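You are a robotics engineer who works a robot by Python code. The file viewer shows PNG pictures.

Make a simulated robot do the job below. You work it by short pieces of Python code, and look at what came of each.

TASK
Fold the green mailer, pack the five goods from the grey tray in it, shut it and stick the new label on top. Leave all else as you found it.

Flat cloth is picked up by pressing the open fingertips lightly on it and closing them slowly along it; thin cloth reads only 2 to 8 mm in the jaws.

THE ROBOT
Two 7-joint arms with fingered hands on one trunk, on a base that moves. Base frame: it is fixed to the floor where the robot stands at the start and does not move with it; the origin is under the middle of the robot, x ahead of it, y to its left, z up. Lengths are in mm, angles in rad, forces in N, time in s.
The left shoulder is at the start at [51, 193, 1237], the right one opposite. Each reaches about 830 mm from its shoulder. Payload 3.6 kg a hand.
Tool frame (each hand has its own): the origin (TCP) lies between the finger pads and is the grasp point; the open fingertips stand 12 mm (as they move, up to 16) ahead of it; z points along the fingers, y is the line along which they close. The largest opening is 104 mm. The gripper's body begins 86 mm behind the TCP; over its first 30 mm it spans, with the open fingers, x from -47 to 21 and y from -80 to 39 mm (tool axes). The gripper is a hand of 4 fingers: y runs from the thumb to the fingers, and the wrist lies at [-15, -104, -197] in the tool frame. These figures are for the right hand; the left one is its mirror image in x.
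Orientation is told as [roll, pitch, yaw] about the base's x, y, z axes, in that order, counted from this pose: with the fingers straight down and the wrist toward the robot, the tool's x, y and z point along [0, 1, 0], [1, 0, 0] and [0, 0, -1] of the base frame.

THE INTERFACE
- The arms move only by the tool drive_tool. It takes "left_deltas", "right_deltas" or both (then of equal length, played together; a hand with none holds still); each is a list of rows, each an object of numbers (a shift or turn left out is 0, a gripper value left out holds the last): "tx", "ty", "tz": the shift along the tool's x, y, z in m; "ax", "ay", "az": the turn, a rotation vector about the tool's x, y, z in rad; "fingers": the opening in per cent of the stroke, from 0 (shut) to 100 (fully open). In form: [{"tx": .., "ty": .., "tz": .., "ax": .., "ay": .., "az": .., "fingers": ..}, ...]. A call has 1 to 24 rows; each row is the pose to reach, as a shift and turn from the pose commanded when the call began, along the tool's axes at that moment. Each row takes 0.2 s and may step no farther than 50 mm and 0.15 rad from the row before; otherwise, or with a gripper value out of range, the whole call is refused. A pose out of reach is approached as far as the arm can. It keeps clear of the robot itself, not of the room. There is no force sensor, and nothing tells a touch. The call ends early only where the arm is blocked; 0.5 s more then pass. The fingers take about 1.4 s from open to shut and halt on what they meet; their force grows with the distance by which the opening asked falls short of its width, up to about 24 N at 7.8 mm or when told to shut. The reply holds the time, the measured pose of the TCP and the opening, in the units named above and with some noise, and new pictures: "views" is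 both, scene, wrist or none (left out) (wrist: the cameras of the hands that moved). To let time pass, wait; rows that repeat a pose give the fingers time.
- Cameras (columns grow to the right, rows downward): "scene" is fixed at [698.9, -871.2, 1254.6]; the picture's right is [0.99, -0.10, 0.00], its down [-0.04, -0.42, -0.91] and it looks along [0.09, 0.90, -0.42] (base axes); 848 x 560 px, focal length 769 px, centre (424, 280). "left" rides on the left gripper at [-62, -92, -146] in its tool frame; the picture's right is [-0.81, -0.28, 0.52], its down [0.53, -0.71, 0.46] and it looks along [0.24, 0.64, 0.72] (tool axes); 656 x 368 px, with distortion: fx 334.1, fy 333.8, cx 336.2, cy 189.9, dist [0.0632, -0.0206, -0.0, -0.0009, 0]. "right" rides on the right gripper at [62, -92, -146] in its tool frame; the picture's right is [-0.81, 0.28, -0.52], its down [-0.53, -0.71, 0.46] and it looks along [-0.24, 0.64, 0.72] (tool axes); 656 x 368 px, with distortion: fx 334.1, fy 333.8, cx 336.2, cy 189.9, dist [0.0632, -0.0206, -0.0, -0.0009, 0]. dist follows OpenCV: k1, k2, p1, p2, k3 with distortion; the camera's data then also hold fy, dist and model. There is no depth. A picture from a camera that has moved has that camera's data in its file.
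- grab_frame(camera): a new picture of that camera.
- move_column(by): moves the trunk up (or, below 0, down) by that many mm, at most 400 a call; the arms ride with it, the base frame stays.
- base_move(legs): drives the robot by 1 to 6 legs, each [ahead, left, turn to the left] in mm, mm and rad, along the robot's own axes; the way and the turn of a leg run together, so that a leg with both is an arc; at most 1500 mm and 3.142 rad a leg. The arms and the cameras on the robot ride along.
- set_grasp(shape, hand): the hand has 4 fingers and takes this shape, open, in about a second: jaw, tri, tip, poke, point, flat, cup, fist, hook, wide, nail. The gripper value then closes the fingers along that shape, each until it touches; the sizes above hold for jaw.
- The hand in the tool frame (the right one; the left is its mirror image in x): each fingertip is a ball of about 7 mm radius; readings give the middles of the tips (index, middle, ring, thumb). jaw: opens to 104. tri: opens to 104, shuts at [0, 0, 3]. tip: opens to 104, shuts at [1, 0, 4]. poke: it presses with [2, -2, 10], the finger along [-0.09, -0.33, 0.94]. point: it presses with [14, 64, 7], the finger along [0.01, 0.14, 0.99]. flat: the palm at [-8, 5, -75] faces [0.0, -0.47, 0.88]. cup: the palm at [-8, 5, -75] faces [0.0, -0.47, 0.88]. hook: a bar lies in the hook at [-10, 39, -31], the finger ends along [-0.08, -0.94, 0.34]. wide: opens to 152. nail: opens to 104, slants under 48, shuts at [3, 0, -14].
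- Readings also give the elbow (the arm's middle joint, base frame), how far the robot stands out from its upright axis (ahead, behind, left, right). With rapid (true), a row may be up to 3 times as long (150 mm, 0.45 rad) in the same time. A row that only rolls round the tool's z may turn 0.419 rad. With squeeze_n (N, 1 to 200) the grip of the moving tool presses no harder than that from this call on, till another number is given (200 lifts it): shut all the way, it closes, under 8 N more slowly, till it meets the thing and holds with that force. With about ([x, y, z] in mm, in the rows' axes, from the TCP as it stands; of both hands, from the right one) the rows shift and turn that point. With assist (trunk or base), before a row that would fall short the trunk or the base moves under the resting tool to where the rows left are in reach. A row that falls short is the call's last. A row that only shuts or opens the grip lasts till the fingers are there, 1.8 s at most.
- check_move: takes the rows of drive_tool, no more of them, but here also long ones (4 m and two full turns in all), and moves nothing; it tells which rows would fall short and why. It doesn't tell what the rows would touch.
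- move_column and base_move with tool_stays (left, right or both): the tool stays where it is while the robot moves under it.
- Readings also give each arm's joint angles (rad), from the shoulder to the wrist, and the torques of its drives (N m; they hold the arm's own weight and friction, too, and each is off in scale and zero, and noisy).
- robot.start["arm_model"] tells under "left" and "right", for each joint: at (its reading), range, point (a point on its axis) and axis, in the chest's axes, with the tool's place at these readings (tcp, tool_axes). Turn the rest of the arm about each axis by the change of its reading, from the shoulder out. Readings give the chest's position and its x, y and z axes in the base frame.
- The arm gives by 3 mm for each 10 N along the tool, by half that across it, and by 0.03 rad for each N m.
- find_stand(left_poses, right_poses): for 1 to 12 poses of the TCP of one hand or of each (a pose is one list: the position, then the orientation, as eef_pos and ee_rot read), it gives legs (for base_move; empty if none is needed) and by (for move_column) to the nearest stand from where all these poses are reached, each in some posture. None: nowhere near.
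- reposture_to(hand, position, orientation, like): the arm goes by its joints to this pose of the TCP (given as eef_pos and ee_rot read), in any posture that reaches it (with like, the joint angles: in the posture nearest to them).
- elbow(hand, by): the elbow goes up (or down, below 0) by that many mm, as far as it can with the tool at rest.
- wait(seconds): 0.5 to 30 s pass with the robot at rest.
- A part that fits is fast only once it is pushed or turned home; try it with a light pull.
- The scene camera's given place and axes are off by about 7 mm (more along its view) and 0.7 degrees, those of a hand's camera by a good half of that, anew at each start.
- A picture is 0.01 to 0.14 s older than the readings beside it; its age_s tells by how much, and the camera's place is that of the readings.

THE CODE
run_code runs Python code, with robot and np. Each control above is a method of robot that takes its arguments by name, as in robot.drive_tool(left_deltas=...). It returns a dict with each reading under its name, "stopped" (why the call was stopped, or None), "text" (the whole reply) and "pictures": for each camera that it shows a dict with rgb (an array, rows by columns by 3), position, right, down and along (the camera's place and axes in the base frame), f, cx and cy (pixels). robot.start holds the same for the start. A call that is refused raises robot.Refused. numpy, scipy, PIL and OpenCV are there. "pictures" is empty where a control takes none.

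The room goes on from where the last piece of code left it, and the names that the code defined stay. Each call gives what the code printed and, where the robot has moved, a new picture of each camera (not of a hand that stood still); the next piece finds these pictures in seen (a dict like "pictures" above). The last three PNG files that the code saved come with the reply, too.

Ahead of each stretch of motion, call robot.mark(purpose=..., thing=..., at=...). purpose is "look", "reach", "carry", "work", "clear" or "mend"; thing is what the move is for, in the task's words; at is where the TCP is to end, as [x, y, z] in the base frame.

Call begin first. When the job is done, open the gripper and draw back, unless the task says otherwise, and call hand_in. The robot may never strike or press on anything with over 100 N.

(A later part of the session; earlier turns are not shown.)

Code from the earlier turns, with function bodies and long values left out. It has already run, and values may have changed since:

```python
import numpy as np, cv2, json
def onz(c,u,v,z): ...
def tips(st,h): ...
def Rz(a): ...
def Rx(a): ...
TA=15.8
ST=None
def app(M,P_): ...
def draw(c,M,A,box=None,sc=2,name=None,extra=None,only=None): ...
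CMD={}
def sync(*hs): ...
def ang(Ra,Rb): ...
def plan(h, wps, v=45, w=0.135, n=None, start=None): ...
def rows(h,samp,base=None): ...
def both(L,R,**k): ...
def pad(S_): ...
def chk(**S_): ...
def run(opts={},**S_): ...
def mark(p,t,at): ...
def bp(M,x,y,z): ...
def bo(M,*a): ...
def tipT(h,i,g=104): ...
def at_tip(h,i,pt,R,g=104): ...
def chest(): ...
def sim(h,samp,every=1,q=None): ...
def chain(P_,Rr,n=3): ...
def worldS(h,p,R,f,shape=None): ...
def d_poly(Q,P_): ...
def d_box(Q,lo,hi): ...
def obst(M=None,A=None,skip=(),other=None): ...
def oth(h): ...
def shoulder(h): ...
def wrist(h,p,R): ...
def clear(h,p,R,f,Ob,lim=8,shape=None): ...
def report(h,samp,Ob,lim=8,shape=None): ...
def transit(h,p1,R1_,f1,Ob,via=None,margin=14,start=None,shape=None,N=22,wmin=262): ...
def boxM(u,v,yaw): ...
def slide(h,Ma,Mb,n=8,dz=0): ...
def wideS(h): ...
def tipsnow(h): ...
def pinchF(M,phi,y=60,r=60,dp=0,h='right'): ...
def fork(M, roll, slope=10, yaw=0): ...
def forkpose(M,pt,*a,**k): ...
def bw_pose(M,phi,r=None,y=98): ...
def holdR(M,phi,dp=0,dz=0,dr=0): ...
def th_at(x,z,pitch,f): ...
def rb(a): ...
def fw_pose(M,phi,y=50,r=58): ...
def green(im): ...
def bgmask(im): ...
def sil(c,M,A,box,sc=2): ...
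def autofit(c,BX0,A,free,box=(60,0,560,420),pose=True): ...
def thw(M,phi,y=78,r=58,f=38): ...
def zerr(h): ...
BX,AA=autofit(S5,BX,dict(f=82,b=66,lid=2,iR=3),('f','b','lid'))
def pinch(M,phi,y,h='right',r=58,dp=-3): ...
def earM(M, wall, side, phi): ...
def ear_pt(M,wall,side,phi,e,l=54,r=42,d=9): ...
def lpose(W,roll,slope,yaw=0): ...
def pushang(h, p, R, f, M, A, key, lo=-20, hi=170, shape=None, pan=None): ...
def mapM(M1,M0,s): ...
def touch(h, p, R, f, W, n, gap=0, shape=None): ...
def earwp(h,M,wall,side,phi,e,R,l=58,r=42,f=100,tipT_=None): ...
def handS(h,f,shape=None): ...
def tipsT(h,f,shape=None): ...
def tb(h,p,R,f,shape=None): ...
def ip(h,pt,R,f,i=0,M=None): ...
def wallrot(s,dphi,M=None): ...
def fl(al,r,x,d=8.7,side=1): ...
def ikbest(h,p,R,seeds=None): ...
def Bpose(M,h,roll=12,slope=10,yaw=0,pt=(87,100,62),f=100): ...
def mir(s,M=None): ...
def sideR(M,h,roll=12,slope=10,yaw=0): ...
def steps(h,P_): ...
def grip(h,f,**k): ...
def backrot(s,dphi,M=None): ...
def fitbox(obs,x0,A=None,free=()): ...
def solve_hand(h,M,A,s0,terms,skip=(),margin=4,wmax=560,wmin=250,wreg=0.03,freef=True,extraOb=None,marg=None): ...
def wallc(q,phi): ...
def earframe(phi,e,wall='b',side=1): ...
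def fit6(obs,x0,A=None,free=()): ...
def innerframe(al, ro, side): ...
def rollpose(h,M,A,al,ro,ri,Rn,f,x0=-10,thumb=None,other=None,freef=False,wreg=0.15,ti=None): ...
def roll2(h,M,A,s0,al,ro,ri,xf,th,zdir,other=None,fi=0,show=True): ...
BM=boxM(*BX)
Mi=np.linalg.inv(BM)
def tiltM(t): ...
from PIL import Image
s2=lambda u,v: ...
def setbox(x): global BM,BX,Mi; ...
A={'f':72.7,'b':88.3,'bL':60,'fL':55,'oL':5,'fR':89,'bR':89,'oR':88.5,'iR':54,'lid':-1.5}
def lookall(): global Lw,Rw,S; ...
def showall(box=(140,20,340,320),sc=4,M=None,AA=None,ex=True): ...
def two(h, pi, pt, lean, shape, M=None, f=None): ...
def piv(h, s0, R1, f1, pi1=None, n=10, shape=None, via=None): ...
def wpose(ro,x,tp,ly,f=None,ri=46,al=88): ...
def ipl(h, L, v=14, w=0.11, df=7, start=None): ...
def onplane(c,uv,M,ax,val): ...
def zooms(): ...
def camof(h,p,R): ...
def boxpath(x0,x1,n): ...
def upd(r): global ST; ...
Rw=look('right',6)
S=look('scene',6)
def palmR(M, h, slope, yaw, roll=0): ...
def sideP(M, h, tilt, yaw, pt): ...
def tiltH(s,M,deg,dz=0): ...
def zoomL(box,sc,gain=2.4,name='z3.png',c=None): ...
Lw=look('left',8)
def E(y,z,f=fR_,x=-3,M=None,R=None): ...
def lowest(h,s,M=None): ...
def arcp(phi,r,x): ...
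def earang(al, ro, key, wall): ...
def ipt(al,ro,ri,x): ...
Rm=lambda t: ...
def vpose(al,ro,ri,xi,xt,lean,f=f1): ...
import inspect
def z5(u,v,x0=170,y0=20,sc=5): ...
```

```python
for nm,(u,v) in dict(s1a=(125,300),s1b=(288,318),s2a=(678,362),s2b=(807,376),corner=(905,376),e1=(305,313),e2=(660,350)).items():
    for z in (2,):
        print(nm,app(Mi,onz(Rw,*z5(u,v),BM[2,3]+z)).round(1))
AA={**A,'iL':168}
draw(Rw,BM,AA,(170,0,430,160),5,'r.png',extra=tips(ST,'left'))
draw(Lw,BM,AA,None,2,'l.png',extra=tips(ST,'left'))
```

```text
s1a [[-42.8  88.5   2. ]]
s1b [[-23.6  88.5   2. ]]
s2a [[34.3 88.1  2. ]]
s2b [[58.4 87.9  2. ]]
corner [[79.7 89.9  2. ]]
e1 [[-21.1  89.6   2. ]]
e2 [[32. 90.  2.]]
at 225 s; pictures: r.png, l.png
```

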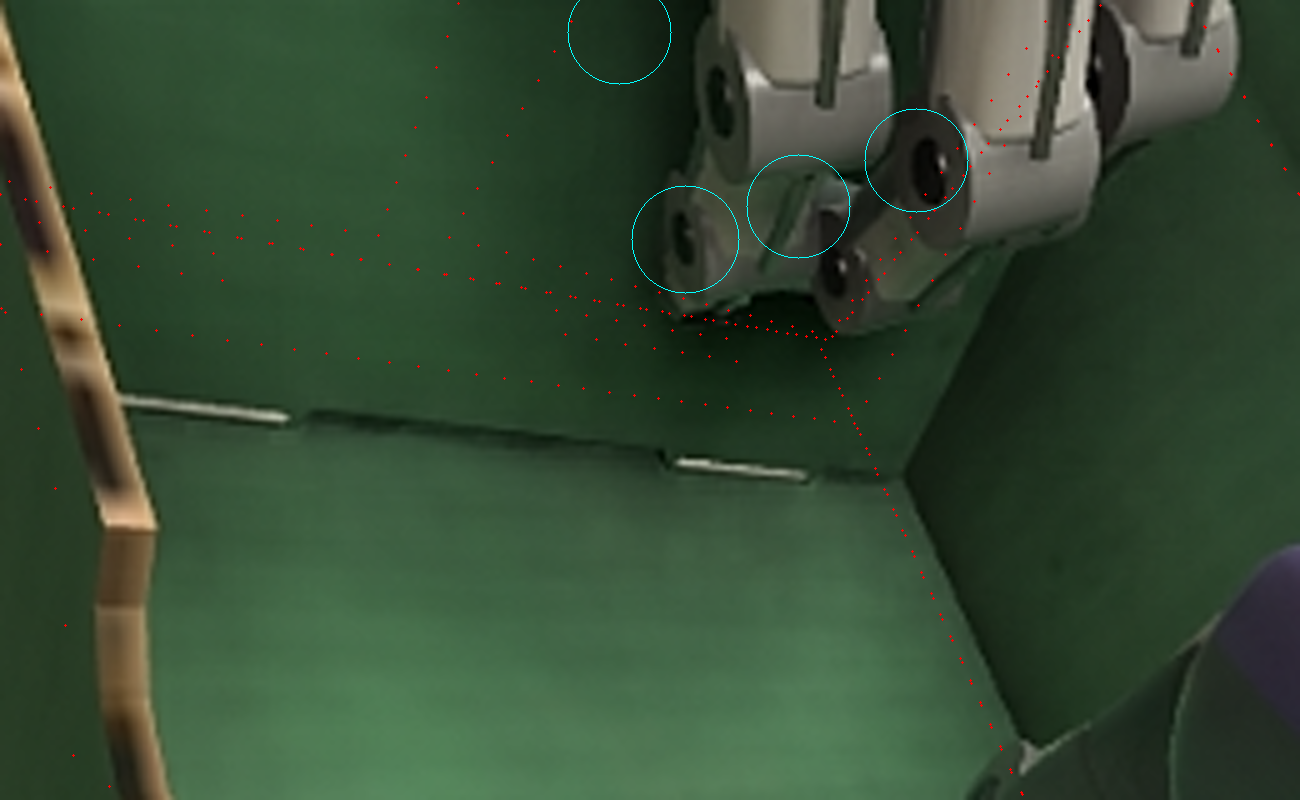

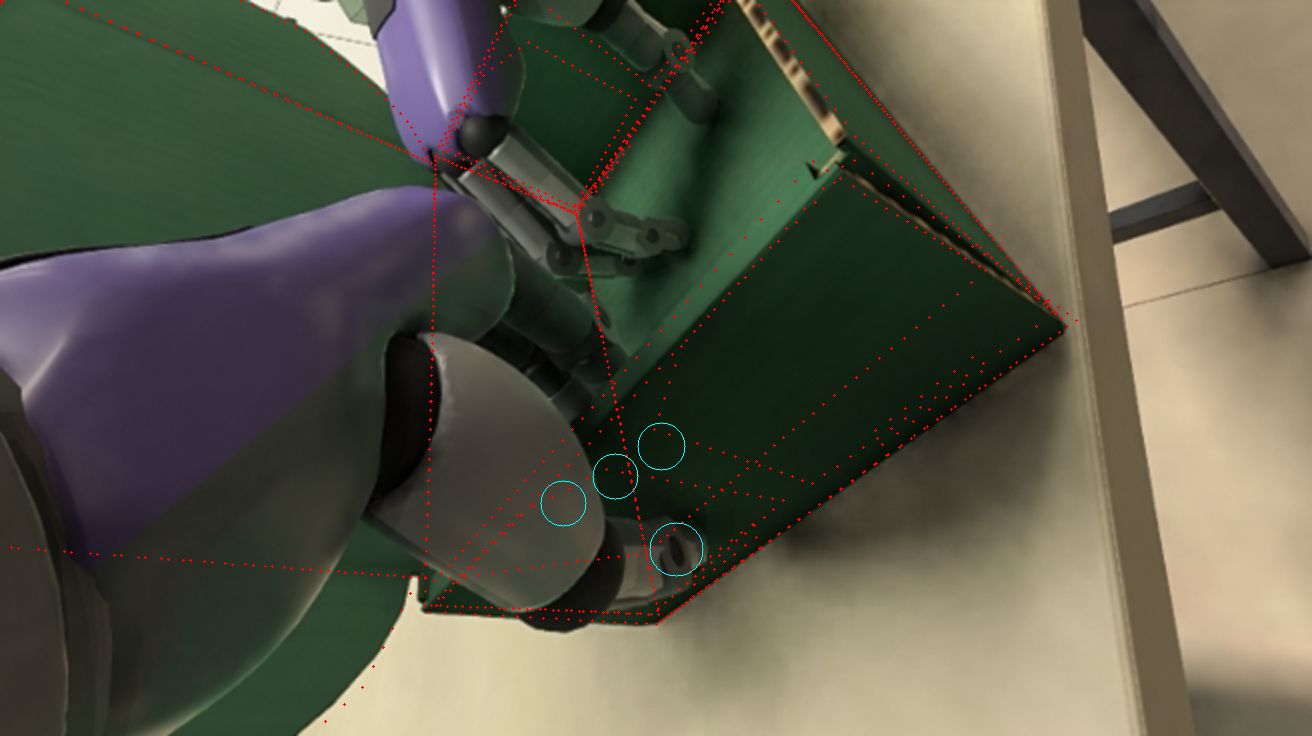

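```python
def rotabout(s,M,pt,Rb):
    c=bp(M,*pt);Q=M[:3,:3]@Rb@M[:3,:3].T
    return (c+Q@(s[0]-c),Q@s[1],*s[2:])
sL0=(*CMD['left'],0)
P=[rotabout(sL0,BM,(22,121,37),Rx(-a)) for a in (2.5,5,7.5,10)]
P=[(p+[0,0,0.4*(i+1)],R,f) for i,(p,R,f) in enumerate(P)]
Ob=obst(BM,{**A,'iL':166},skip=('table',))
for s in [sL0]+P: print(tb('left',s[0],s[1],15),clear('left',s[0],s[1],15,Ob))
chk(left=P)
```

```text
[[22, 96, 36], [38, 97, 42], [52, 98, 51], [25, 134, 38]] W346 oL:th_9 5, iL:f0_9 -1
[[22, 96, 38], [38, 97, 43], [52, 98, 53], [25, 134, 38]] W340 oL:th_9 5, iL:f0_9 -1
[[22, 96, 39], [38, 98, 45], [52, 99, 54], [25, 134, 37]] W335 oL:th_9 5, iL:f1_9 -0
[[22, 96, 41], [38, 98, 46], [52, 100, 55], [25, 134, 37]] W331 oL:th_9 5, iL:f1_9 -0
[[22, 96, 42], [38, 98, 48], [52, 100, 57], [25, 134, 37]] W327 bL:th_9 8, oL:th_9 5, iL:f1_9 -0
4 rows: every row is in reach
left fingertips at the last pose, as now bent (base frame): [[582.0, 116.0, 842.0], [592.0, 129.0, 847.0], [600.0, 141.0, 856.0], [561.0, 141.0, 838.0]]
at 225 s; pictures: scene
```

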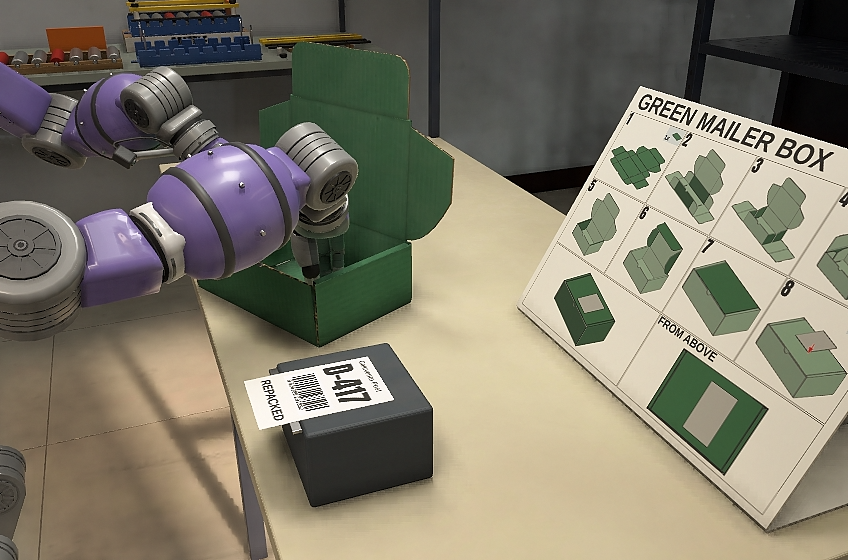

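```python
mark('work','green mailer: left inner wall',P[-1][0])
run(left=P)
print(app(Mi,tips(ST,'left')).round(1),ST['right_eef_pos'],zerr('right'))
lookall()
zoomL((170,0,430,120),5,1.6,'z3.png',Rw)
Image.fromarray(cv2.resize(Lw['rgb'],None,fx=2,fy=2,interpolation=cv2.INTER_CUBIC)).save('l.png')
```

```text
left err [-1.6 -0.1 -1.9] ang 0.010 gap 18.0 q [ 1.13  0.49 -0.91  1.99  0.48 -1.07 -0.02] elb [-174.  277.  128.]
[[ 18.4 100.8  39.7]
 [ 35.1 101.2  44.3]
 [ 49.7 102.   55.3]
 [ 22.8 125.9  39. ]] [653.4, 4.7, 815.0] 4.268995716118525
at 228 s; pictures: scene, left, z3.png, l.png
```

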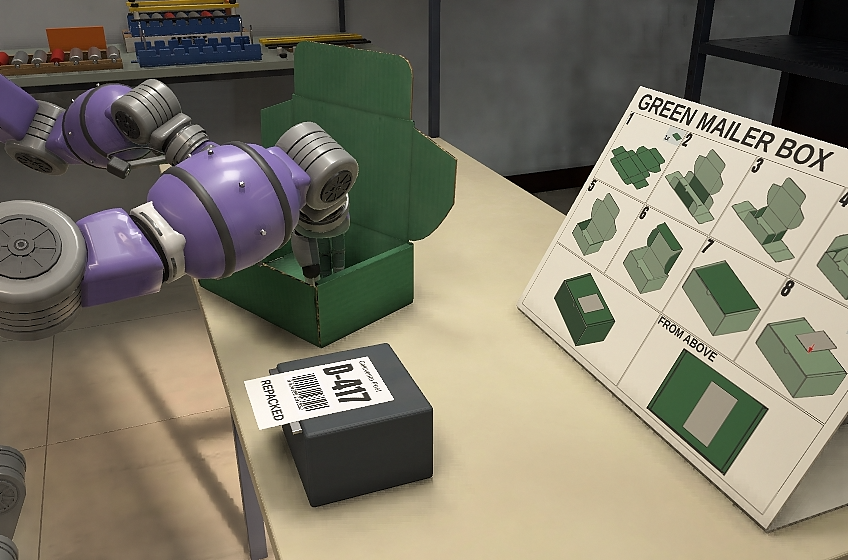

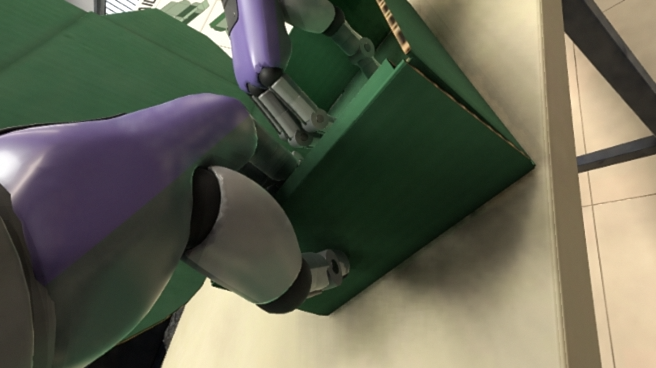

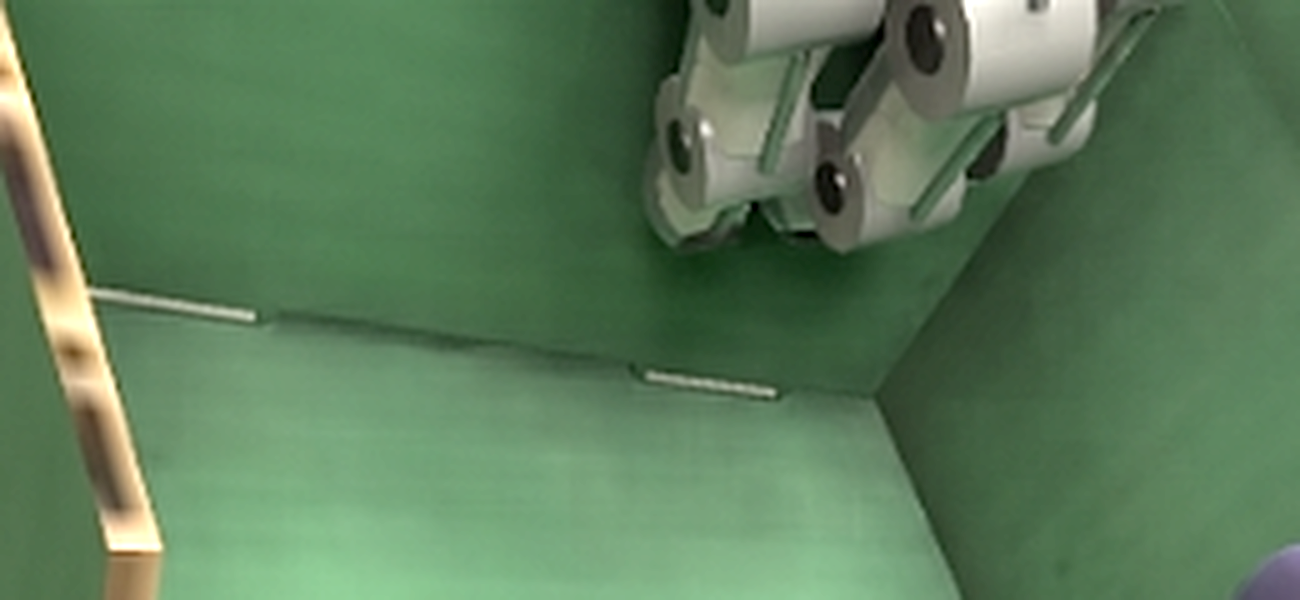

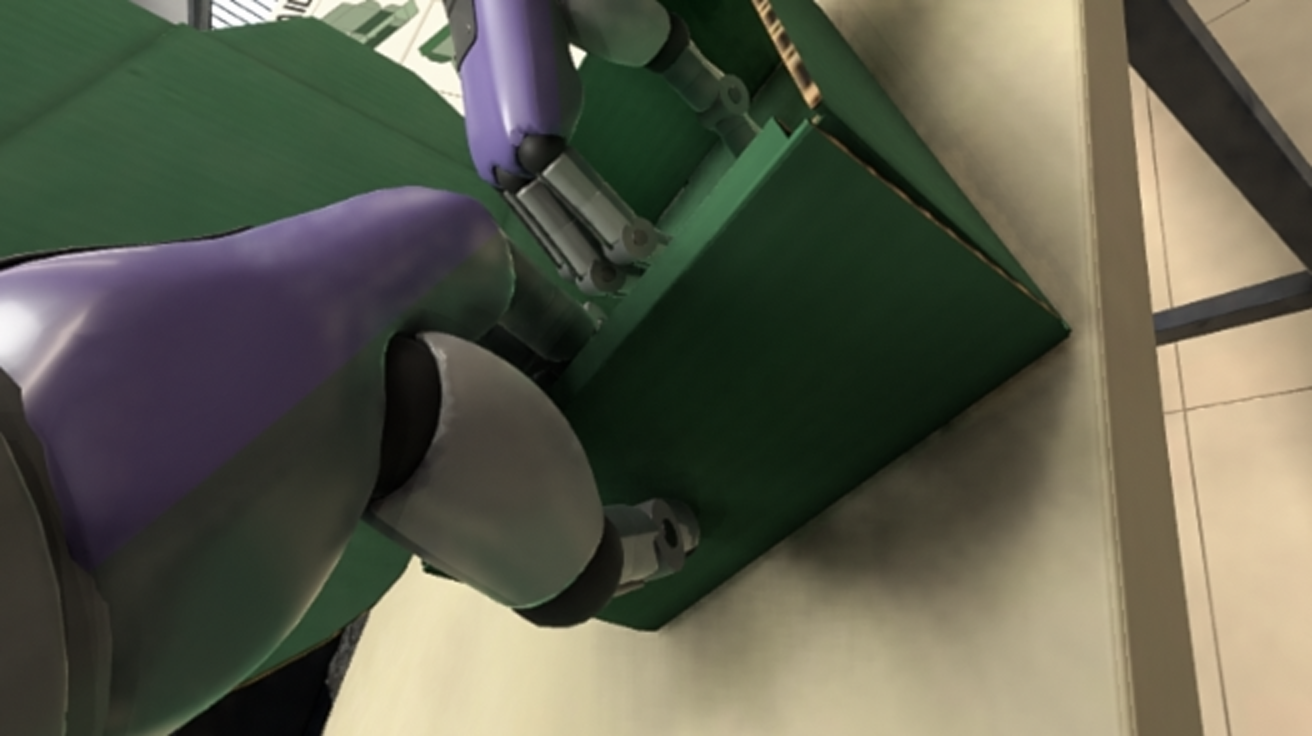

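```python
for nm,(u,v) in dict(s1a=(92,293),s1b=(255,317),s2a=(647,376),s2b=(777,393),corner=(876,398),e1=(275,314),e2=(630,365)).items():
    print(nm,[app(Mi,onz(Rw,*z5(u,v,170,0),BM[2,3]+z)).round(1) for z in (2,5)])
AA={**A,'iL':170}
draw(Lw,BM,AA,(250,20,560,340),3,'l.png',extra=tips(ST,'left'))
draw(Rw,BM,AA,None,2,'r.png',extra=tips(ST,'left'))
draw(S,BM,AA,(180,20,480,360),3,'s.png')
```

```text
s1a [array([[-42.5, 103. ,   2. ]]), array([[-43.8, 100. ,   5. ]])]
s1b [array([[-23.2, 103.1,   2. ]]), array([[-24.9, 100. ,   5. ]])]
s2a [array([[ 35. , 102.6,   2. ]]), array([[32.3, 99.5,  5. ]])]
s2b [array([[ 59.4, 102.7,   2. ]]), array([[56.2, 99.7,  5. ]])]
corner [array([[ 80.9, 104.6,   2. ]]), array([[ 77.2, 101.5,   5. ]])]
e1 [array([[-20.4, 104.1,   2. ]]), array([[-22.1, 101. ,   5. ]])]
e2 [array([[ 32.7, 104.3,   2. ]]), array([[ 30. , 101.2,   5. ]])]
at 228 s; pictures: l.png, r.png, s.png
```

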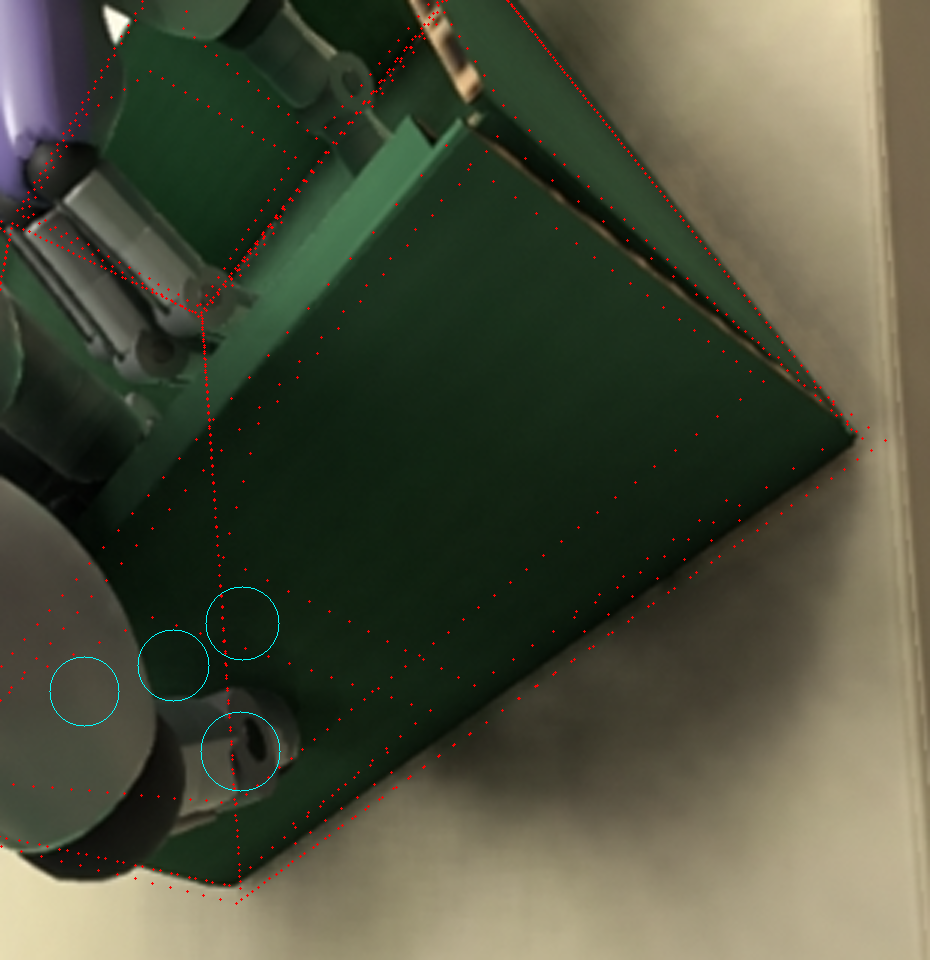

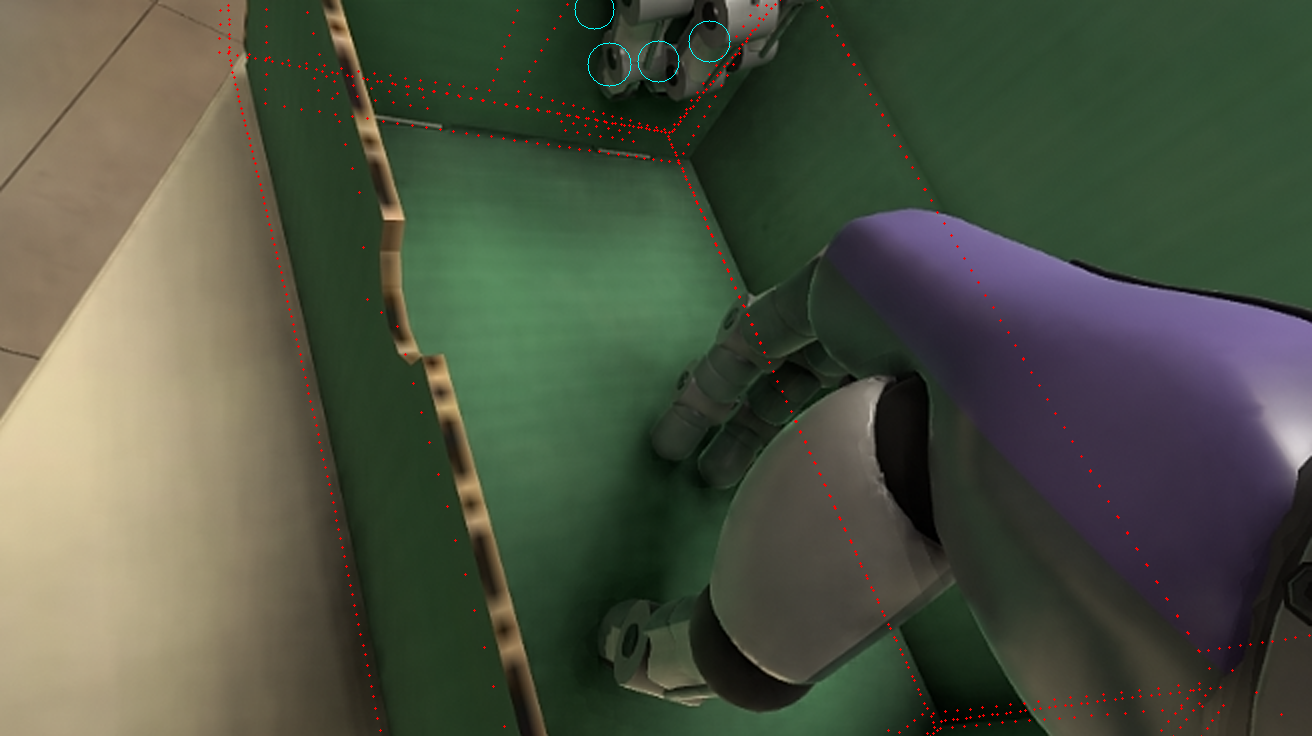

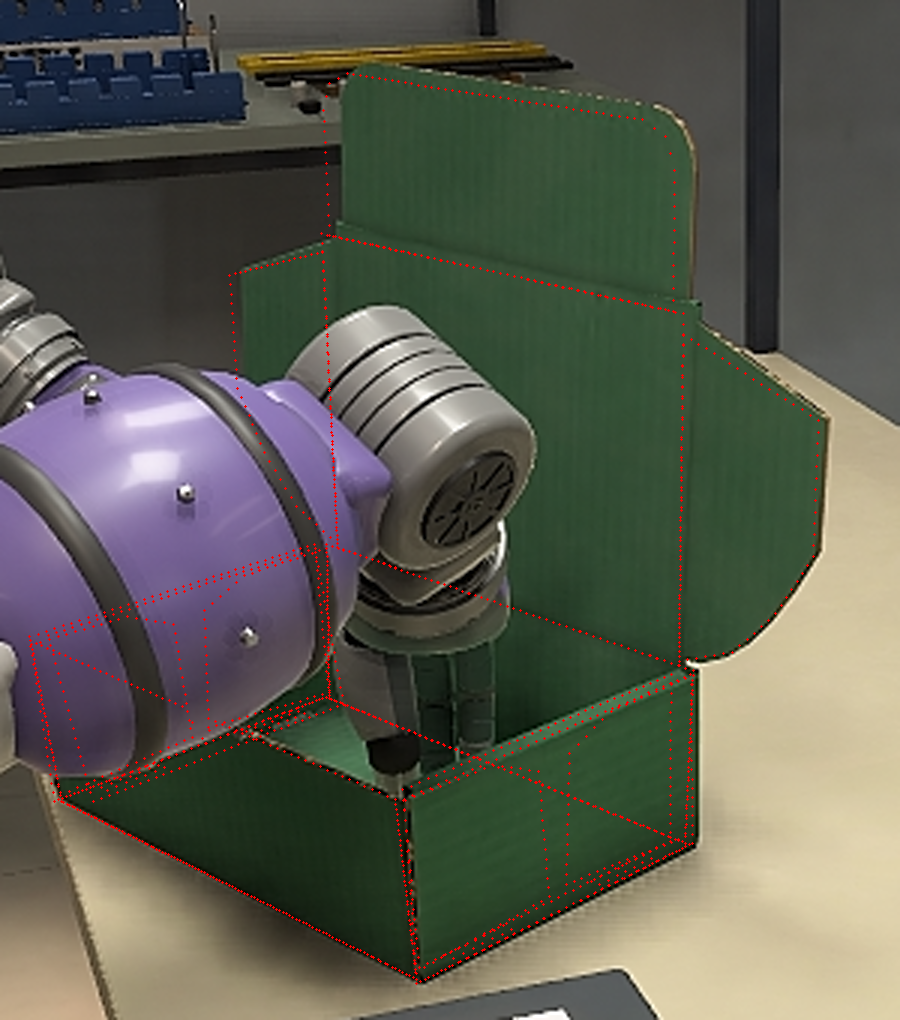

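```python
sL1=(*CMD['left'],0)
P=[rotabout(sL1,BM,(22,119,39),Rx(-a)) for a in (2.5,5,7.5)]
P=[(p+[0,0,-0.7*(i+1)]+BM[:3,1]*0.5*(i+1),R,f) for i,(p,R,f) in enumerate(P)]
Ob=obst(BM,{**A,'iL':174},skip=('table',))
for s in [sL1]+P:
    Q,r_,lab=worldS('left',s[0],s[1],8);Qb=app(Mi,Q);m=(Qb[:,2]>55)&(Qb[:,2]<90)&(Qb[:,1]<116)
    print(tb('left',s[0],s[1],8),clear('left',s[0],s[1],8,Ob),(Qb[m,1]+r_[m]).max().round(1))
mark('work','green mailer: left inner wall',P[-1][0])
run(left=P)
print(app(Mi,tips(ST,'left')).round(1),ST['right_eef_pos'],zerr('right'))
lookall()
zoomL((170,0,430,120),5,1.6,'z3.png',Rw)
Image.fromarray(cv2.resize(Lw['rgb'],None,fx=2,fy=2,interpolation=cv2.INTER_CUBIC)).save('l.png')
```

```text
[[22, 101, 41], [38, 104, 46], [51, 106, 56], [25, 129, 38]] W327 bL:th_9 3, oL:th_9 -0, iL:f2_9 -2 112.6
[[22, 102, 41], [38, 105, 46], [51, 107, 55], [25, 129, 37]] W324 bL:f2_9 2, oL:th_9 0, iL:f2_9 -3 113.8
[[22, 103, 41], [38, 105, 46], [51, 108, 55], [25, 130, 36]] W322 bL:f2_9 1, oL:th_9 0, iL:f2_9 -4 115.1
[[22, 103, 41], [38, 106, 46], [51, 109, 55], [25, 130, 35]] W321 bL:f2_9 -0, oL:th_9 1, iL:f2_9 -6 116.4
left err [-1.2 -0.1 -3. ] ang 0.013 gap 13.5 q [ 1.04  0.54 -0.87  2.01  0.46 -0.89 -0.01] elb [-195.  290.  116.]
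[[ 19.8 105.7  38. ]
 [ 36.5 106.7  45.1]
 [ 50.1 105.7  54.2]
 [ 21.6 125.   36.6]] [653.2, 4.3, 814.6] 3.8689957161185475
at 229 s; pictures: scene, left, z3.png, l.png
```

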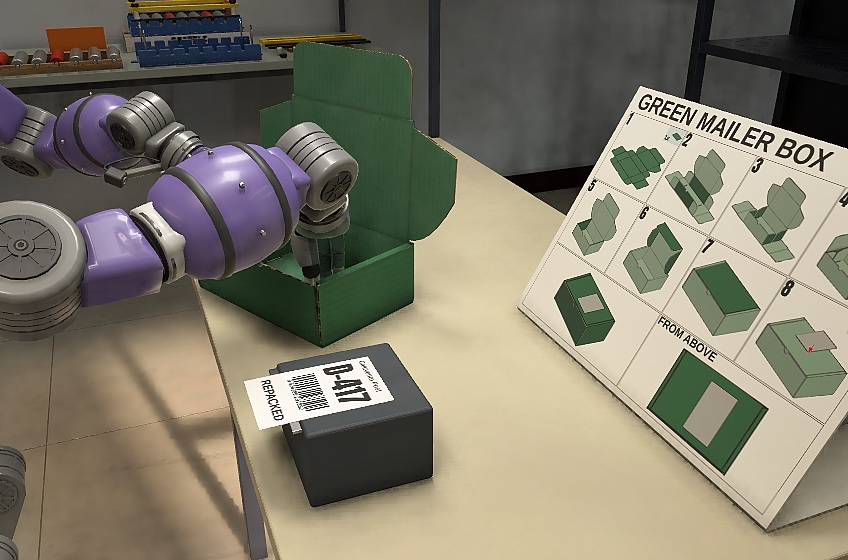

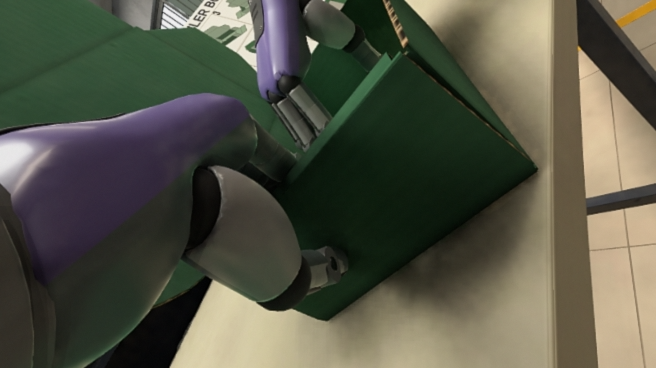

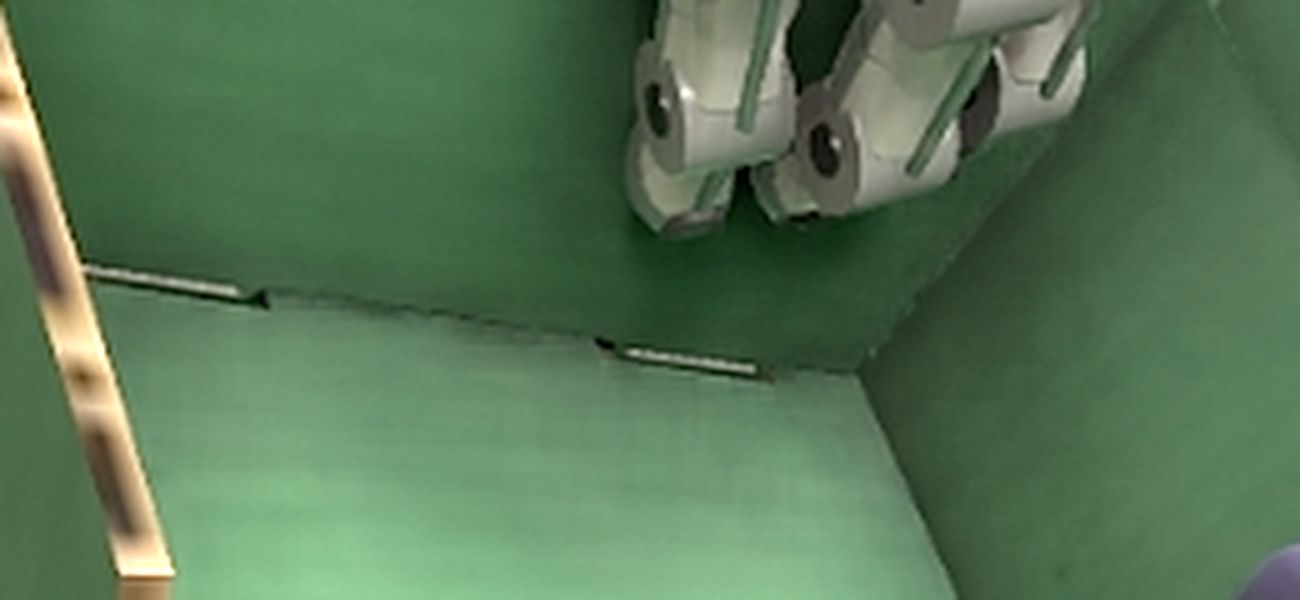

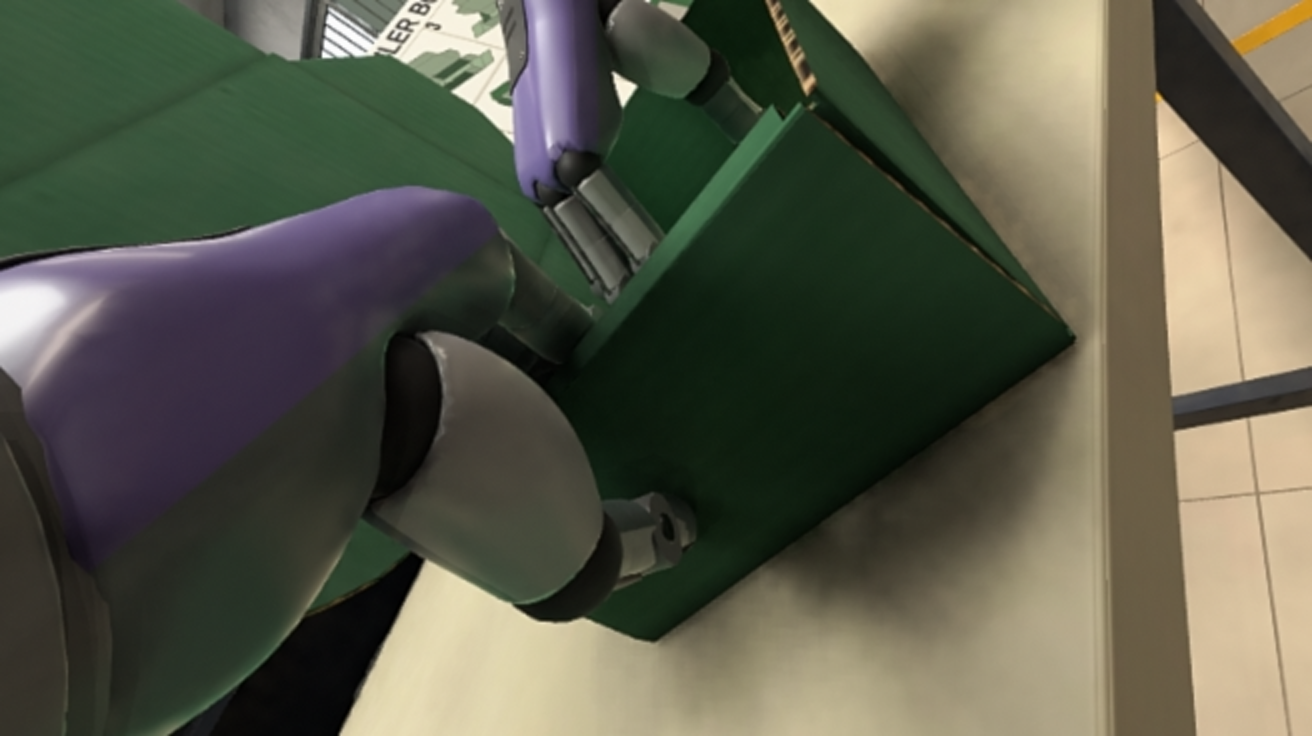

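```python
sL2=(*CMD['left'],0)
print(app(Mi,sL0[0]),app(Mi,sL2[0]),app(Mi,ST['left_eef_pos']))
tgt=(bp(BM,24.5,115.3,35.0),sL0[1],0)
P=plan('left',[tgt],w=0.055)
print(len(P),steps('left',P))
mark('work','green mailer: left inner wall',P[-1][0])
run(left=P)
print(app(Mi,tips(ST,'left')).round(1),ST['right_eef_pos'],zerr('right'))
lookall()
zoomL((170,0,430,120),5,1.6,'z3.png',Rw)
Image.fromarray(cv2.resize(Lw['rgb'],None,fx=2,fy=2,interpolation=cv2.INTER_CUBIC)).save('l.png')
```

```text
[[ 25.01587369 114.90758536  41.09914282]] [[ 25.01587369 117.85287616  41.98381608]] [[ 23.95314194 118.31103515  38.96899572]]
6 (np.float64(1.2), np.float64(0.051))
left err [0.1 1.  3. ] ang 0.014 gap 11.9 q [ 1.23  0.43 -0.97  1.93  0.51 -1.25 -0.03] elb [-147.  259.  138.]
[[ 21.1 104.4  33.4]
 [ 37.3 105.1  39.9]
 [ 50.5 104.   49.2]
 [ 24.3 123.7  36. ]] [653.1, 4.8, 814.6] 3.8689957161185475
at 231 s; pictures: scene, left, z3.png, l.png
```

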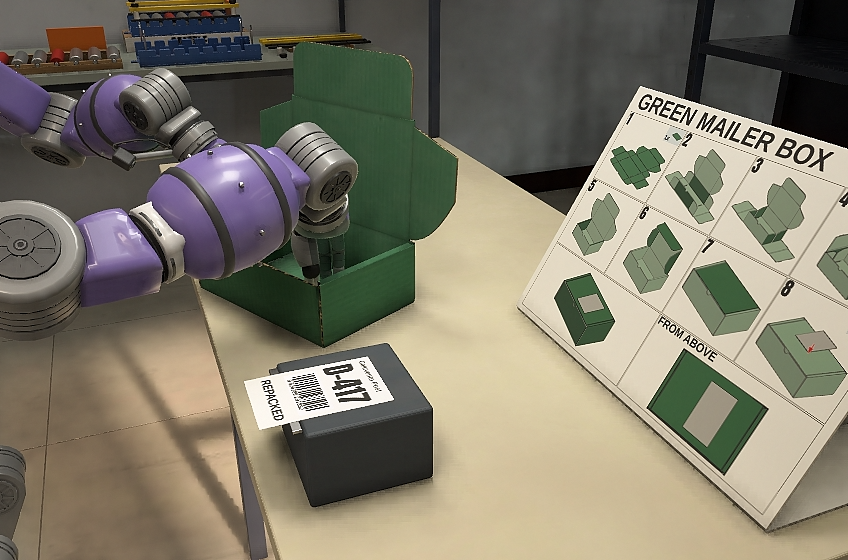

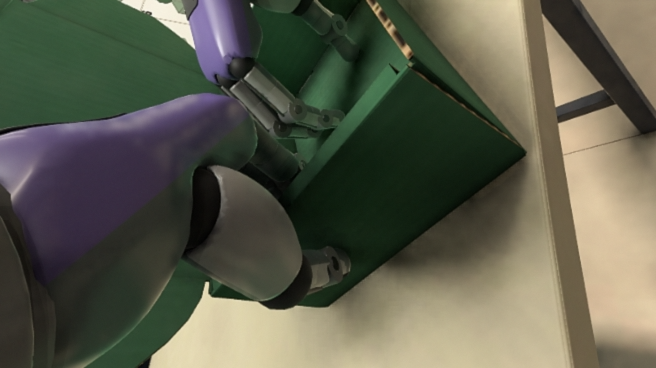

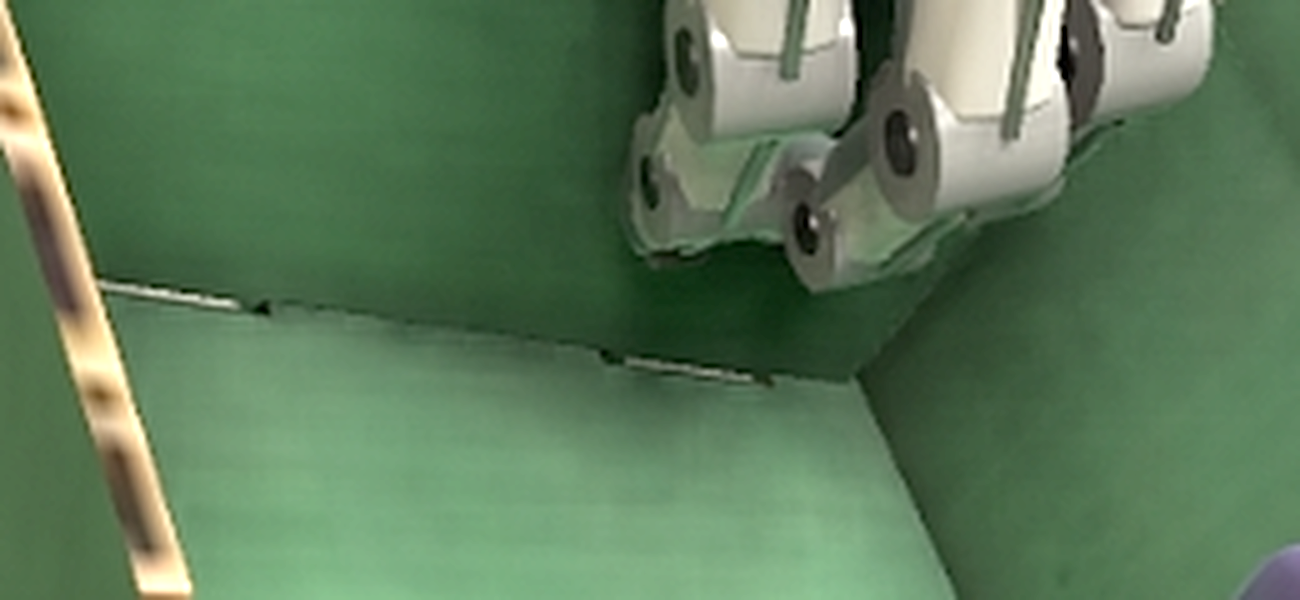

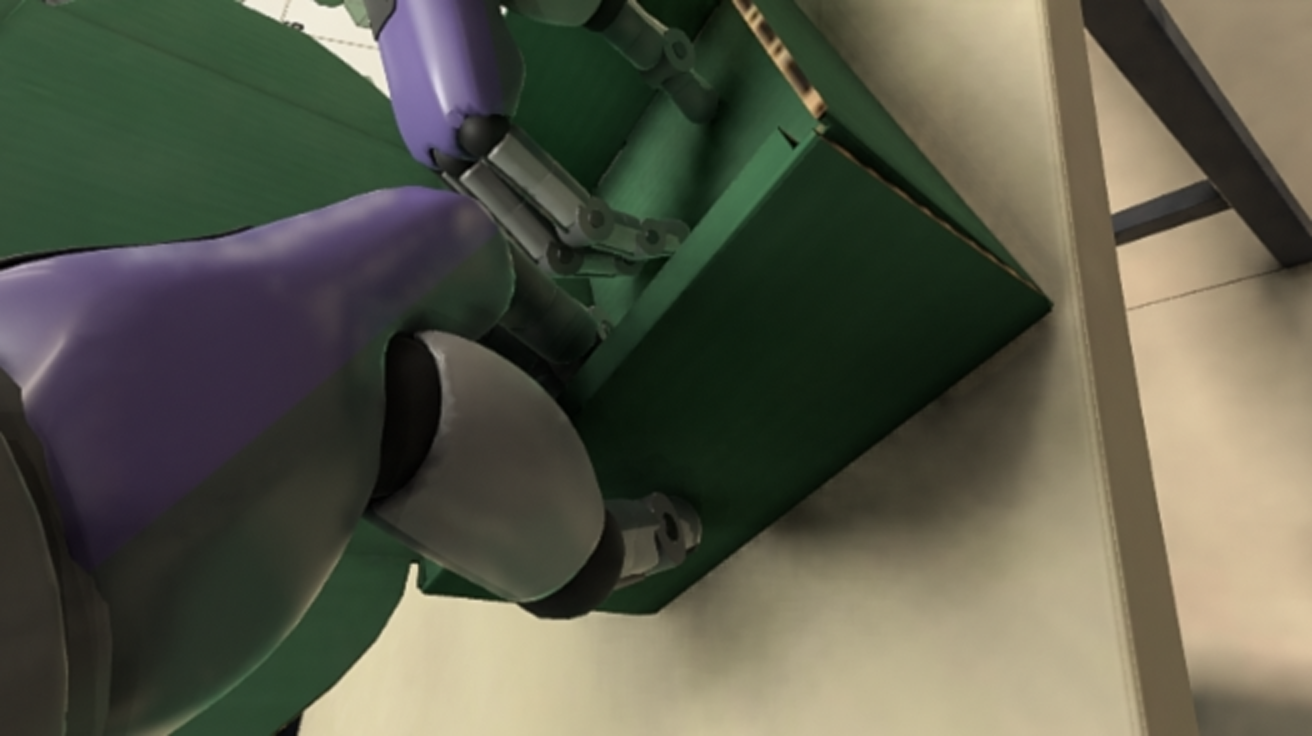

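```python
sL3=(*CMD['left'],0)
a=tiltH(sL3,BM,21,-3.0);b=(a[0]+[0,0,-10.5],a[1],0)
W=app(BM,np.array([[-78,108,80],[78,108,80],[78,120,80],[-78,120,80]],float))
for s in (a,b):
    Q,r_,lab=worldS('left',s[0],s[1],7);d=d_poly(Q,W)-r_;print(app(Mi,s[0]).round(1),d.min().round(1),lab[d.argmin()],app(Mi,Q[d.argmin()]).round(),clear('left',s[0],s[1],7,obst(BM,{**A,'iL':180},other=oth('right') if False else None)))
P=plan('left',[a],w=0.08)+plan('left',[b],v=3.5,start=a)
print(len(P),steps('left',P));chk(left=P)
mark('work','green mailer: top of the left wall',P[-1][0])
run(dict(squeeze_n=5),left=P)
print(app(Mi,ST['left_eef_pos']).round(1),app(Mi,tips(ST,'left')).round(1),ST['right_eef_pos'],zerr('right'))
lookall()
zoomL((170,0,430,120),5,1.6,'z3.png',Rw)
Image.fromarray(cv2.resize(Lw['rgb'],None,fx=2,fy=2,interpolation=cv2.INTER_CUBIC)).save('l.png')
```

```text
[[ 24.5 115.3  32. ]] 2.0 palm [[-38.  94.  95.]] W319 bL:th_9 2, oL:th_9 -1, iL:f2_9 2
[[ 24.5 115.3  21.5]] -4.6 palm [[-50. 118.  95.]] W324 base:f0_9 7, fL:palm 0, bL:th_9 2, oL:palm -2, iL:palm -2
8 (np.float64(3.5), np.float64(0.073))
8 rows: every row is in reach
left fingertips at the last pose, as now bent (base frame): [[576.0, 123.0, 815.0], [586.0, 131.0, 827.0], [593.0, 137.0, 840.0], [564.0, 138.0, 819.0]]
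left err [-0.2 -3.   5. ] ang 0.011 gap 14.3 q [ 1.14  0.41 -1.12  2.    0.01 -1.22  0.02] elb [-167.  250.  122.]
[[ 23.  112.7  26.5]] [[ 20.9 100.9  20.8]
 [ 33.3 100.3  32.6]
 [ 45.4 101.6  46.3]
 [ 25.  121.8  24.9]] [652.9, 4.8, 814.7] 3.9689957161185703
at 233 s; pictures: scene, left, z3.png, l.png
```

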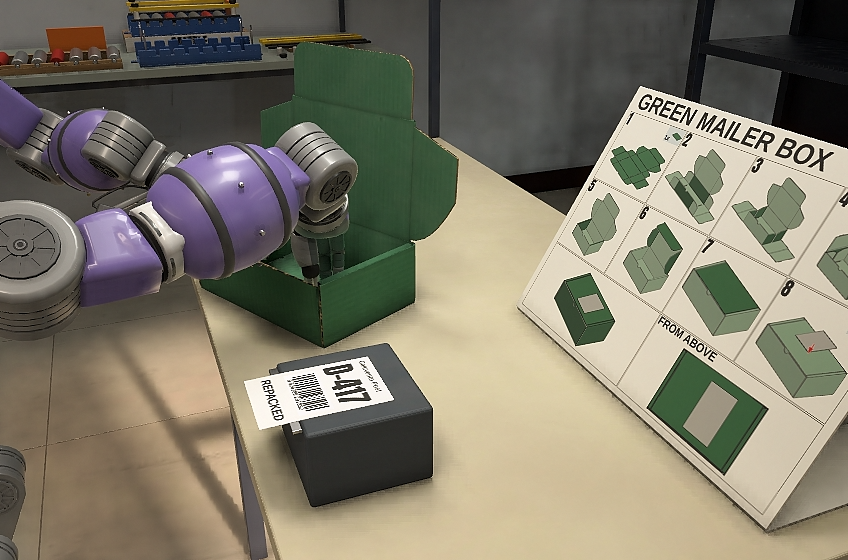

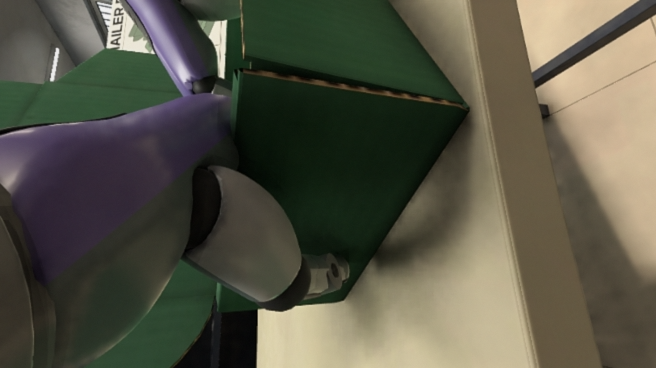

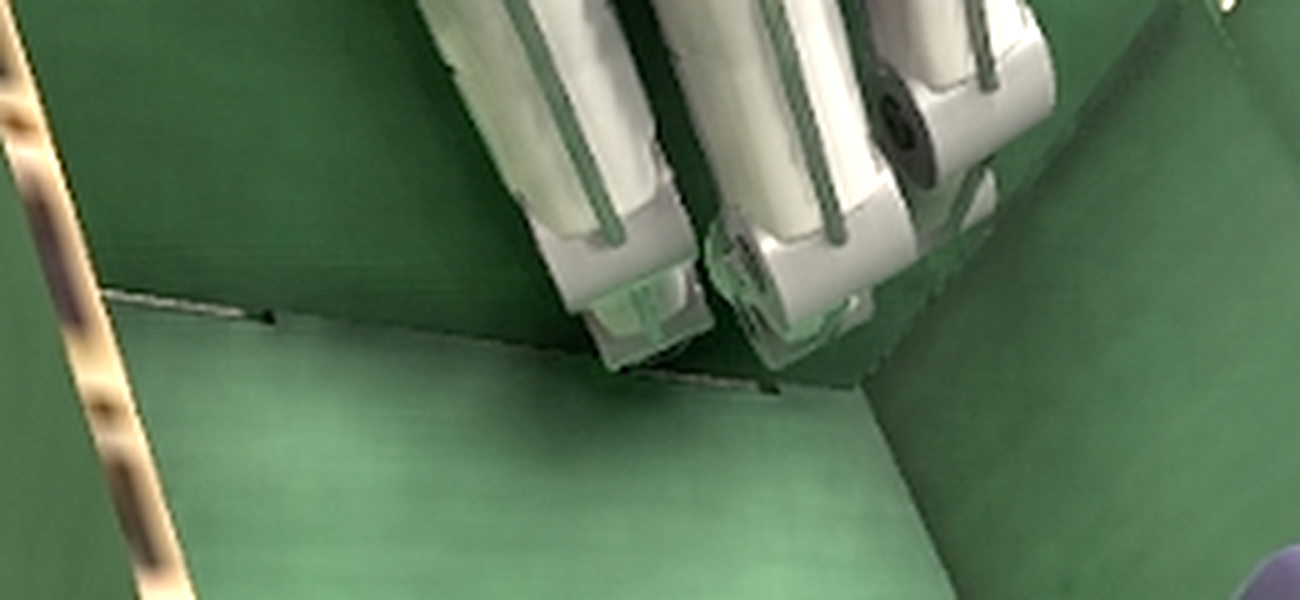

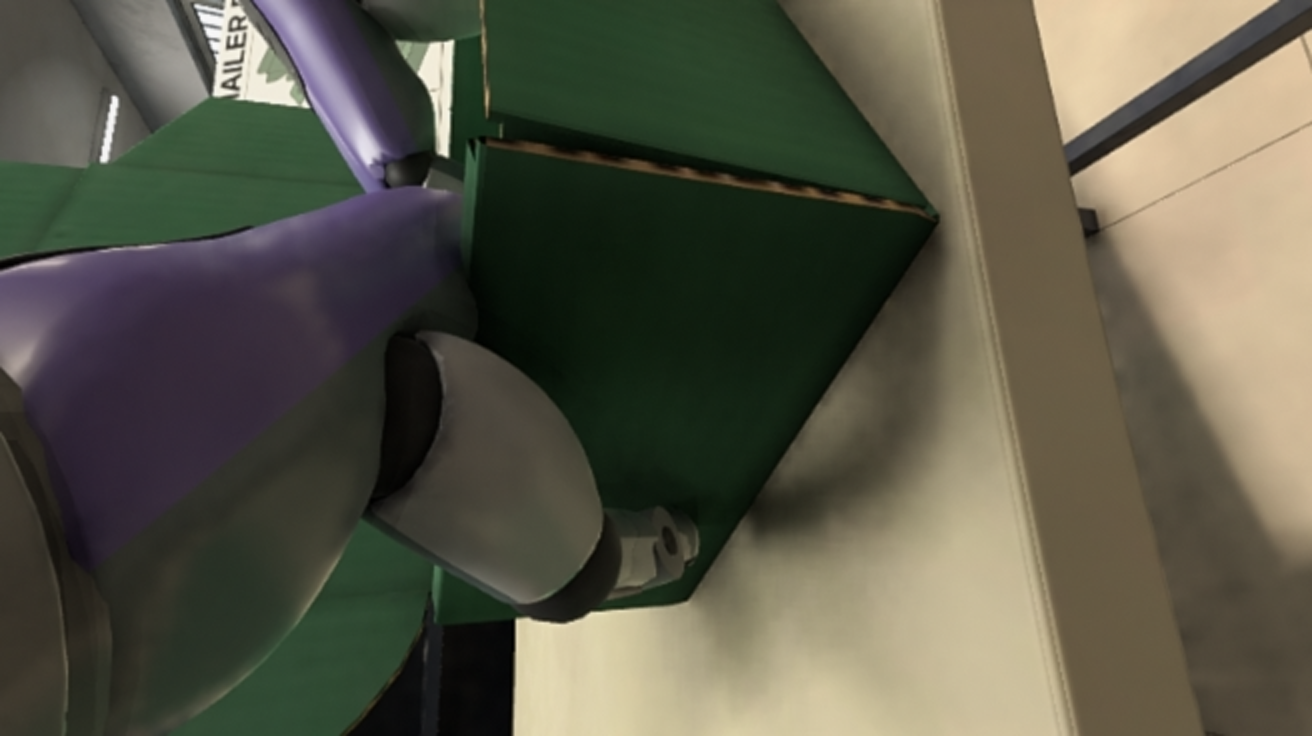

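```python
s=(*CMD['left'],0)
P=plan('left',[(s[0]+[0,0,-4]-BM[:3,1]*1.0,s[1],0)],v=2.1)
mark('work','green mailer: top of the left wall',P[-1][0])
run(dict(squeeze_n=2.5),left=P)
print(app(Mi,ST['left_eef_pos']).round(1),app(Mi,tips(ST,'left')).round(1),ST['right_eef_pos'],zerr('right'))
lookall()
zoomL((170,0,430,120),5,1.6,'z3.png',Rw)
zoomL((200,30,400,230),5,2.2,'z4.png',Lw)
```

```text
left err [-1.4 -3.3  5.5] ang 0.023 gap 13.9 q [ 1.14  0.41 -1.12  1.99  0.02 -1.21  0.02] elb [-169.  247.  119.]
[[ 21.8 112.   23. ]] [[ 19.5  99.8  16.7]
 [ 32.2  99.6  29. ]
 [ 44.2 101.2  41.4]
 [ 22.7 124.   20.8]] [652.8, 4.8, 814.7] 3.9689957161185703
at 234 s; pictures: scene, z3.png, z4.png
```

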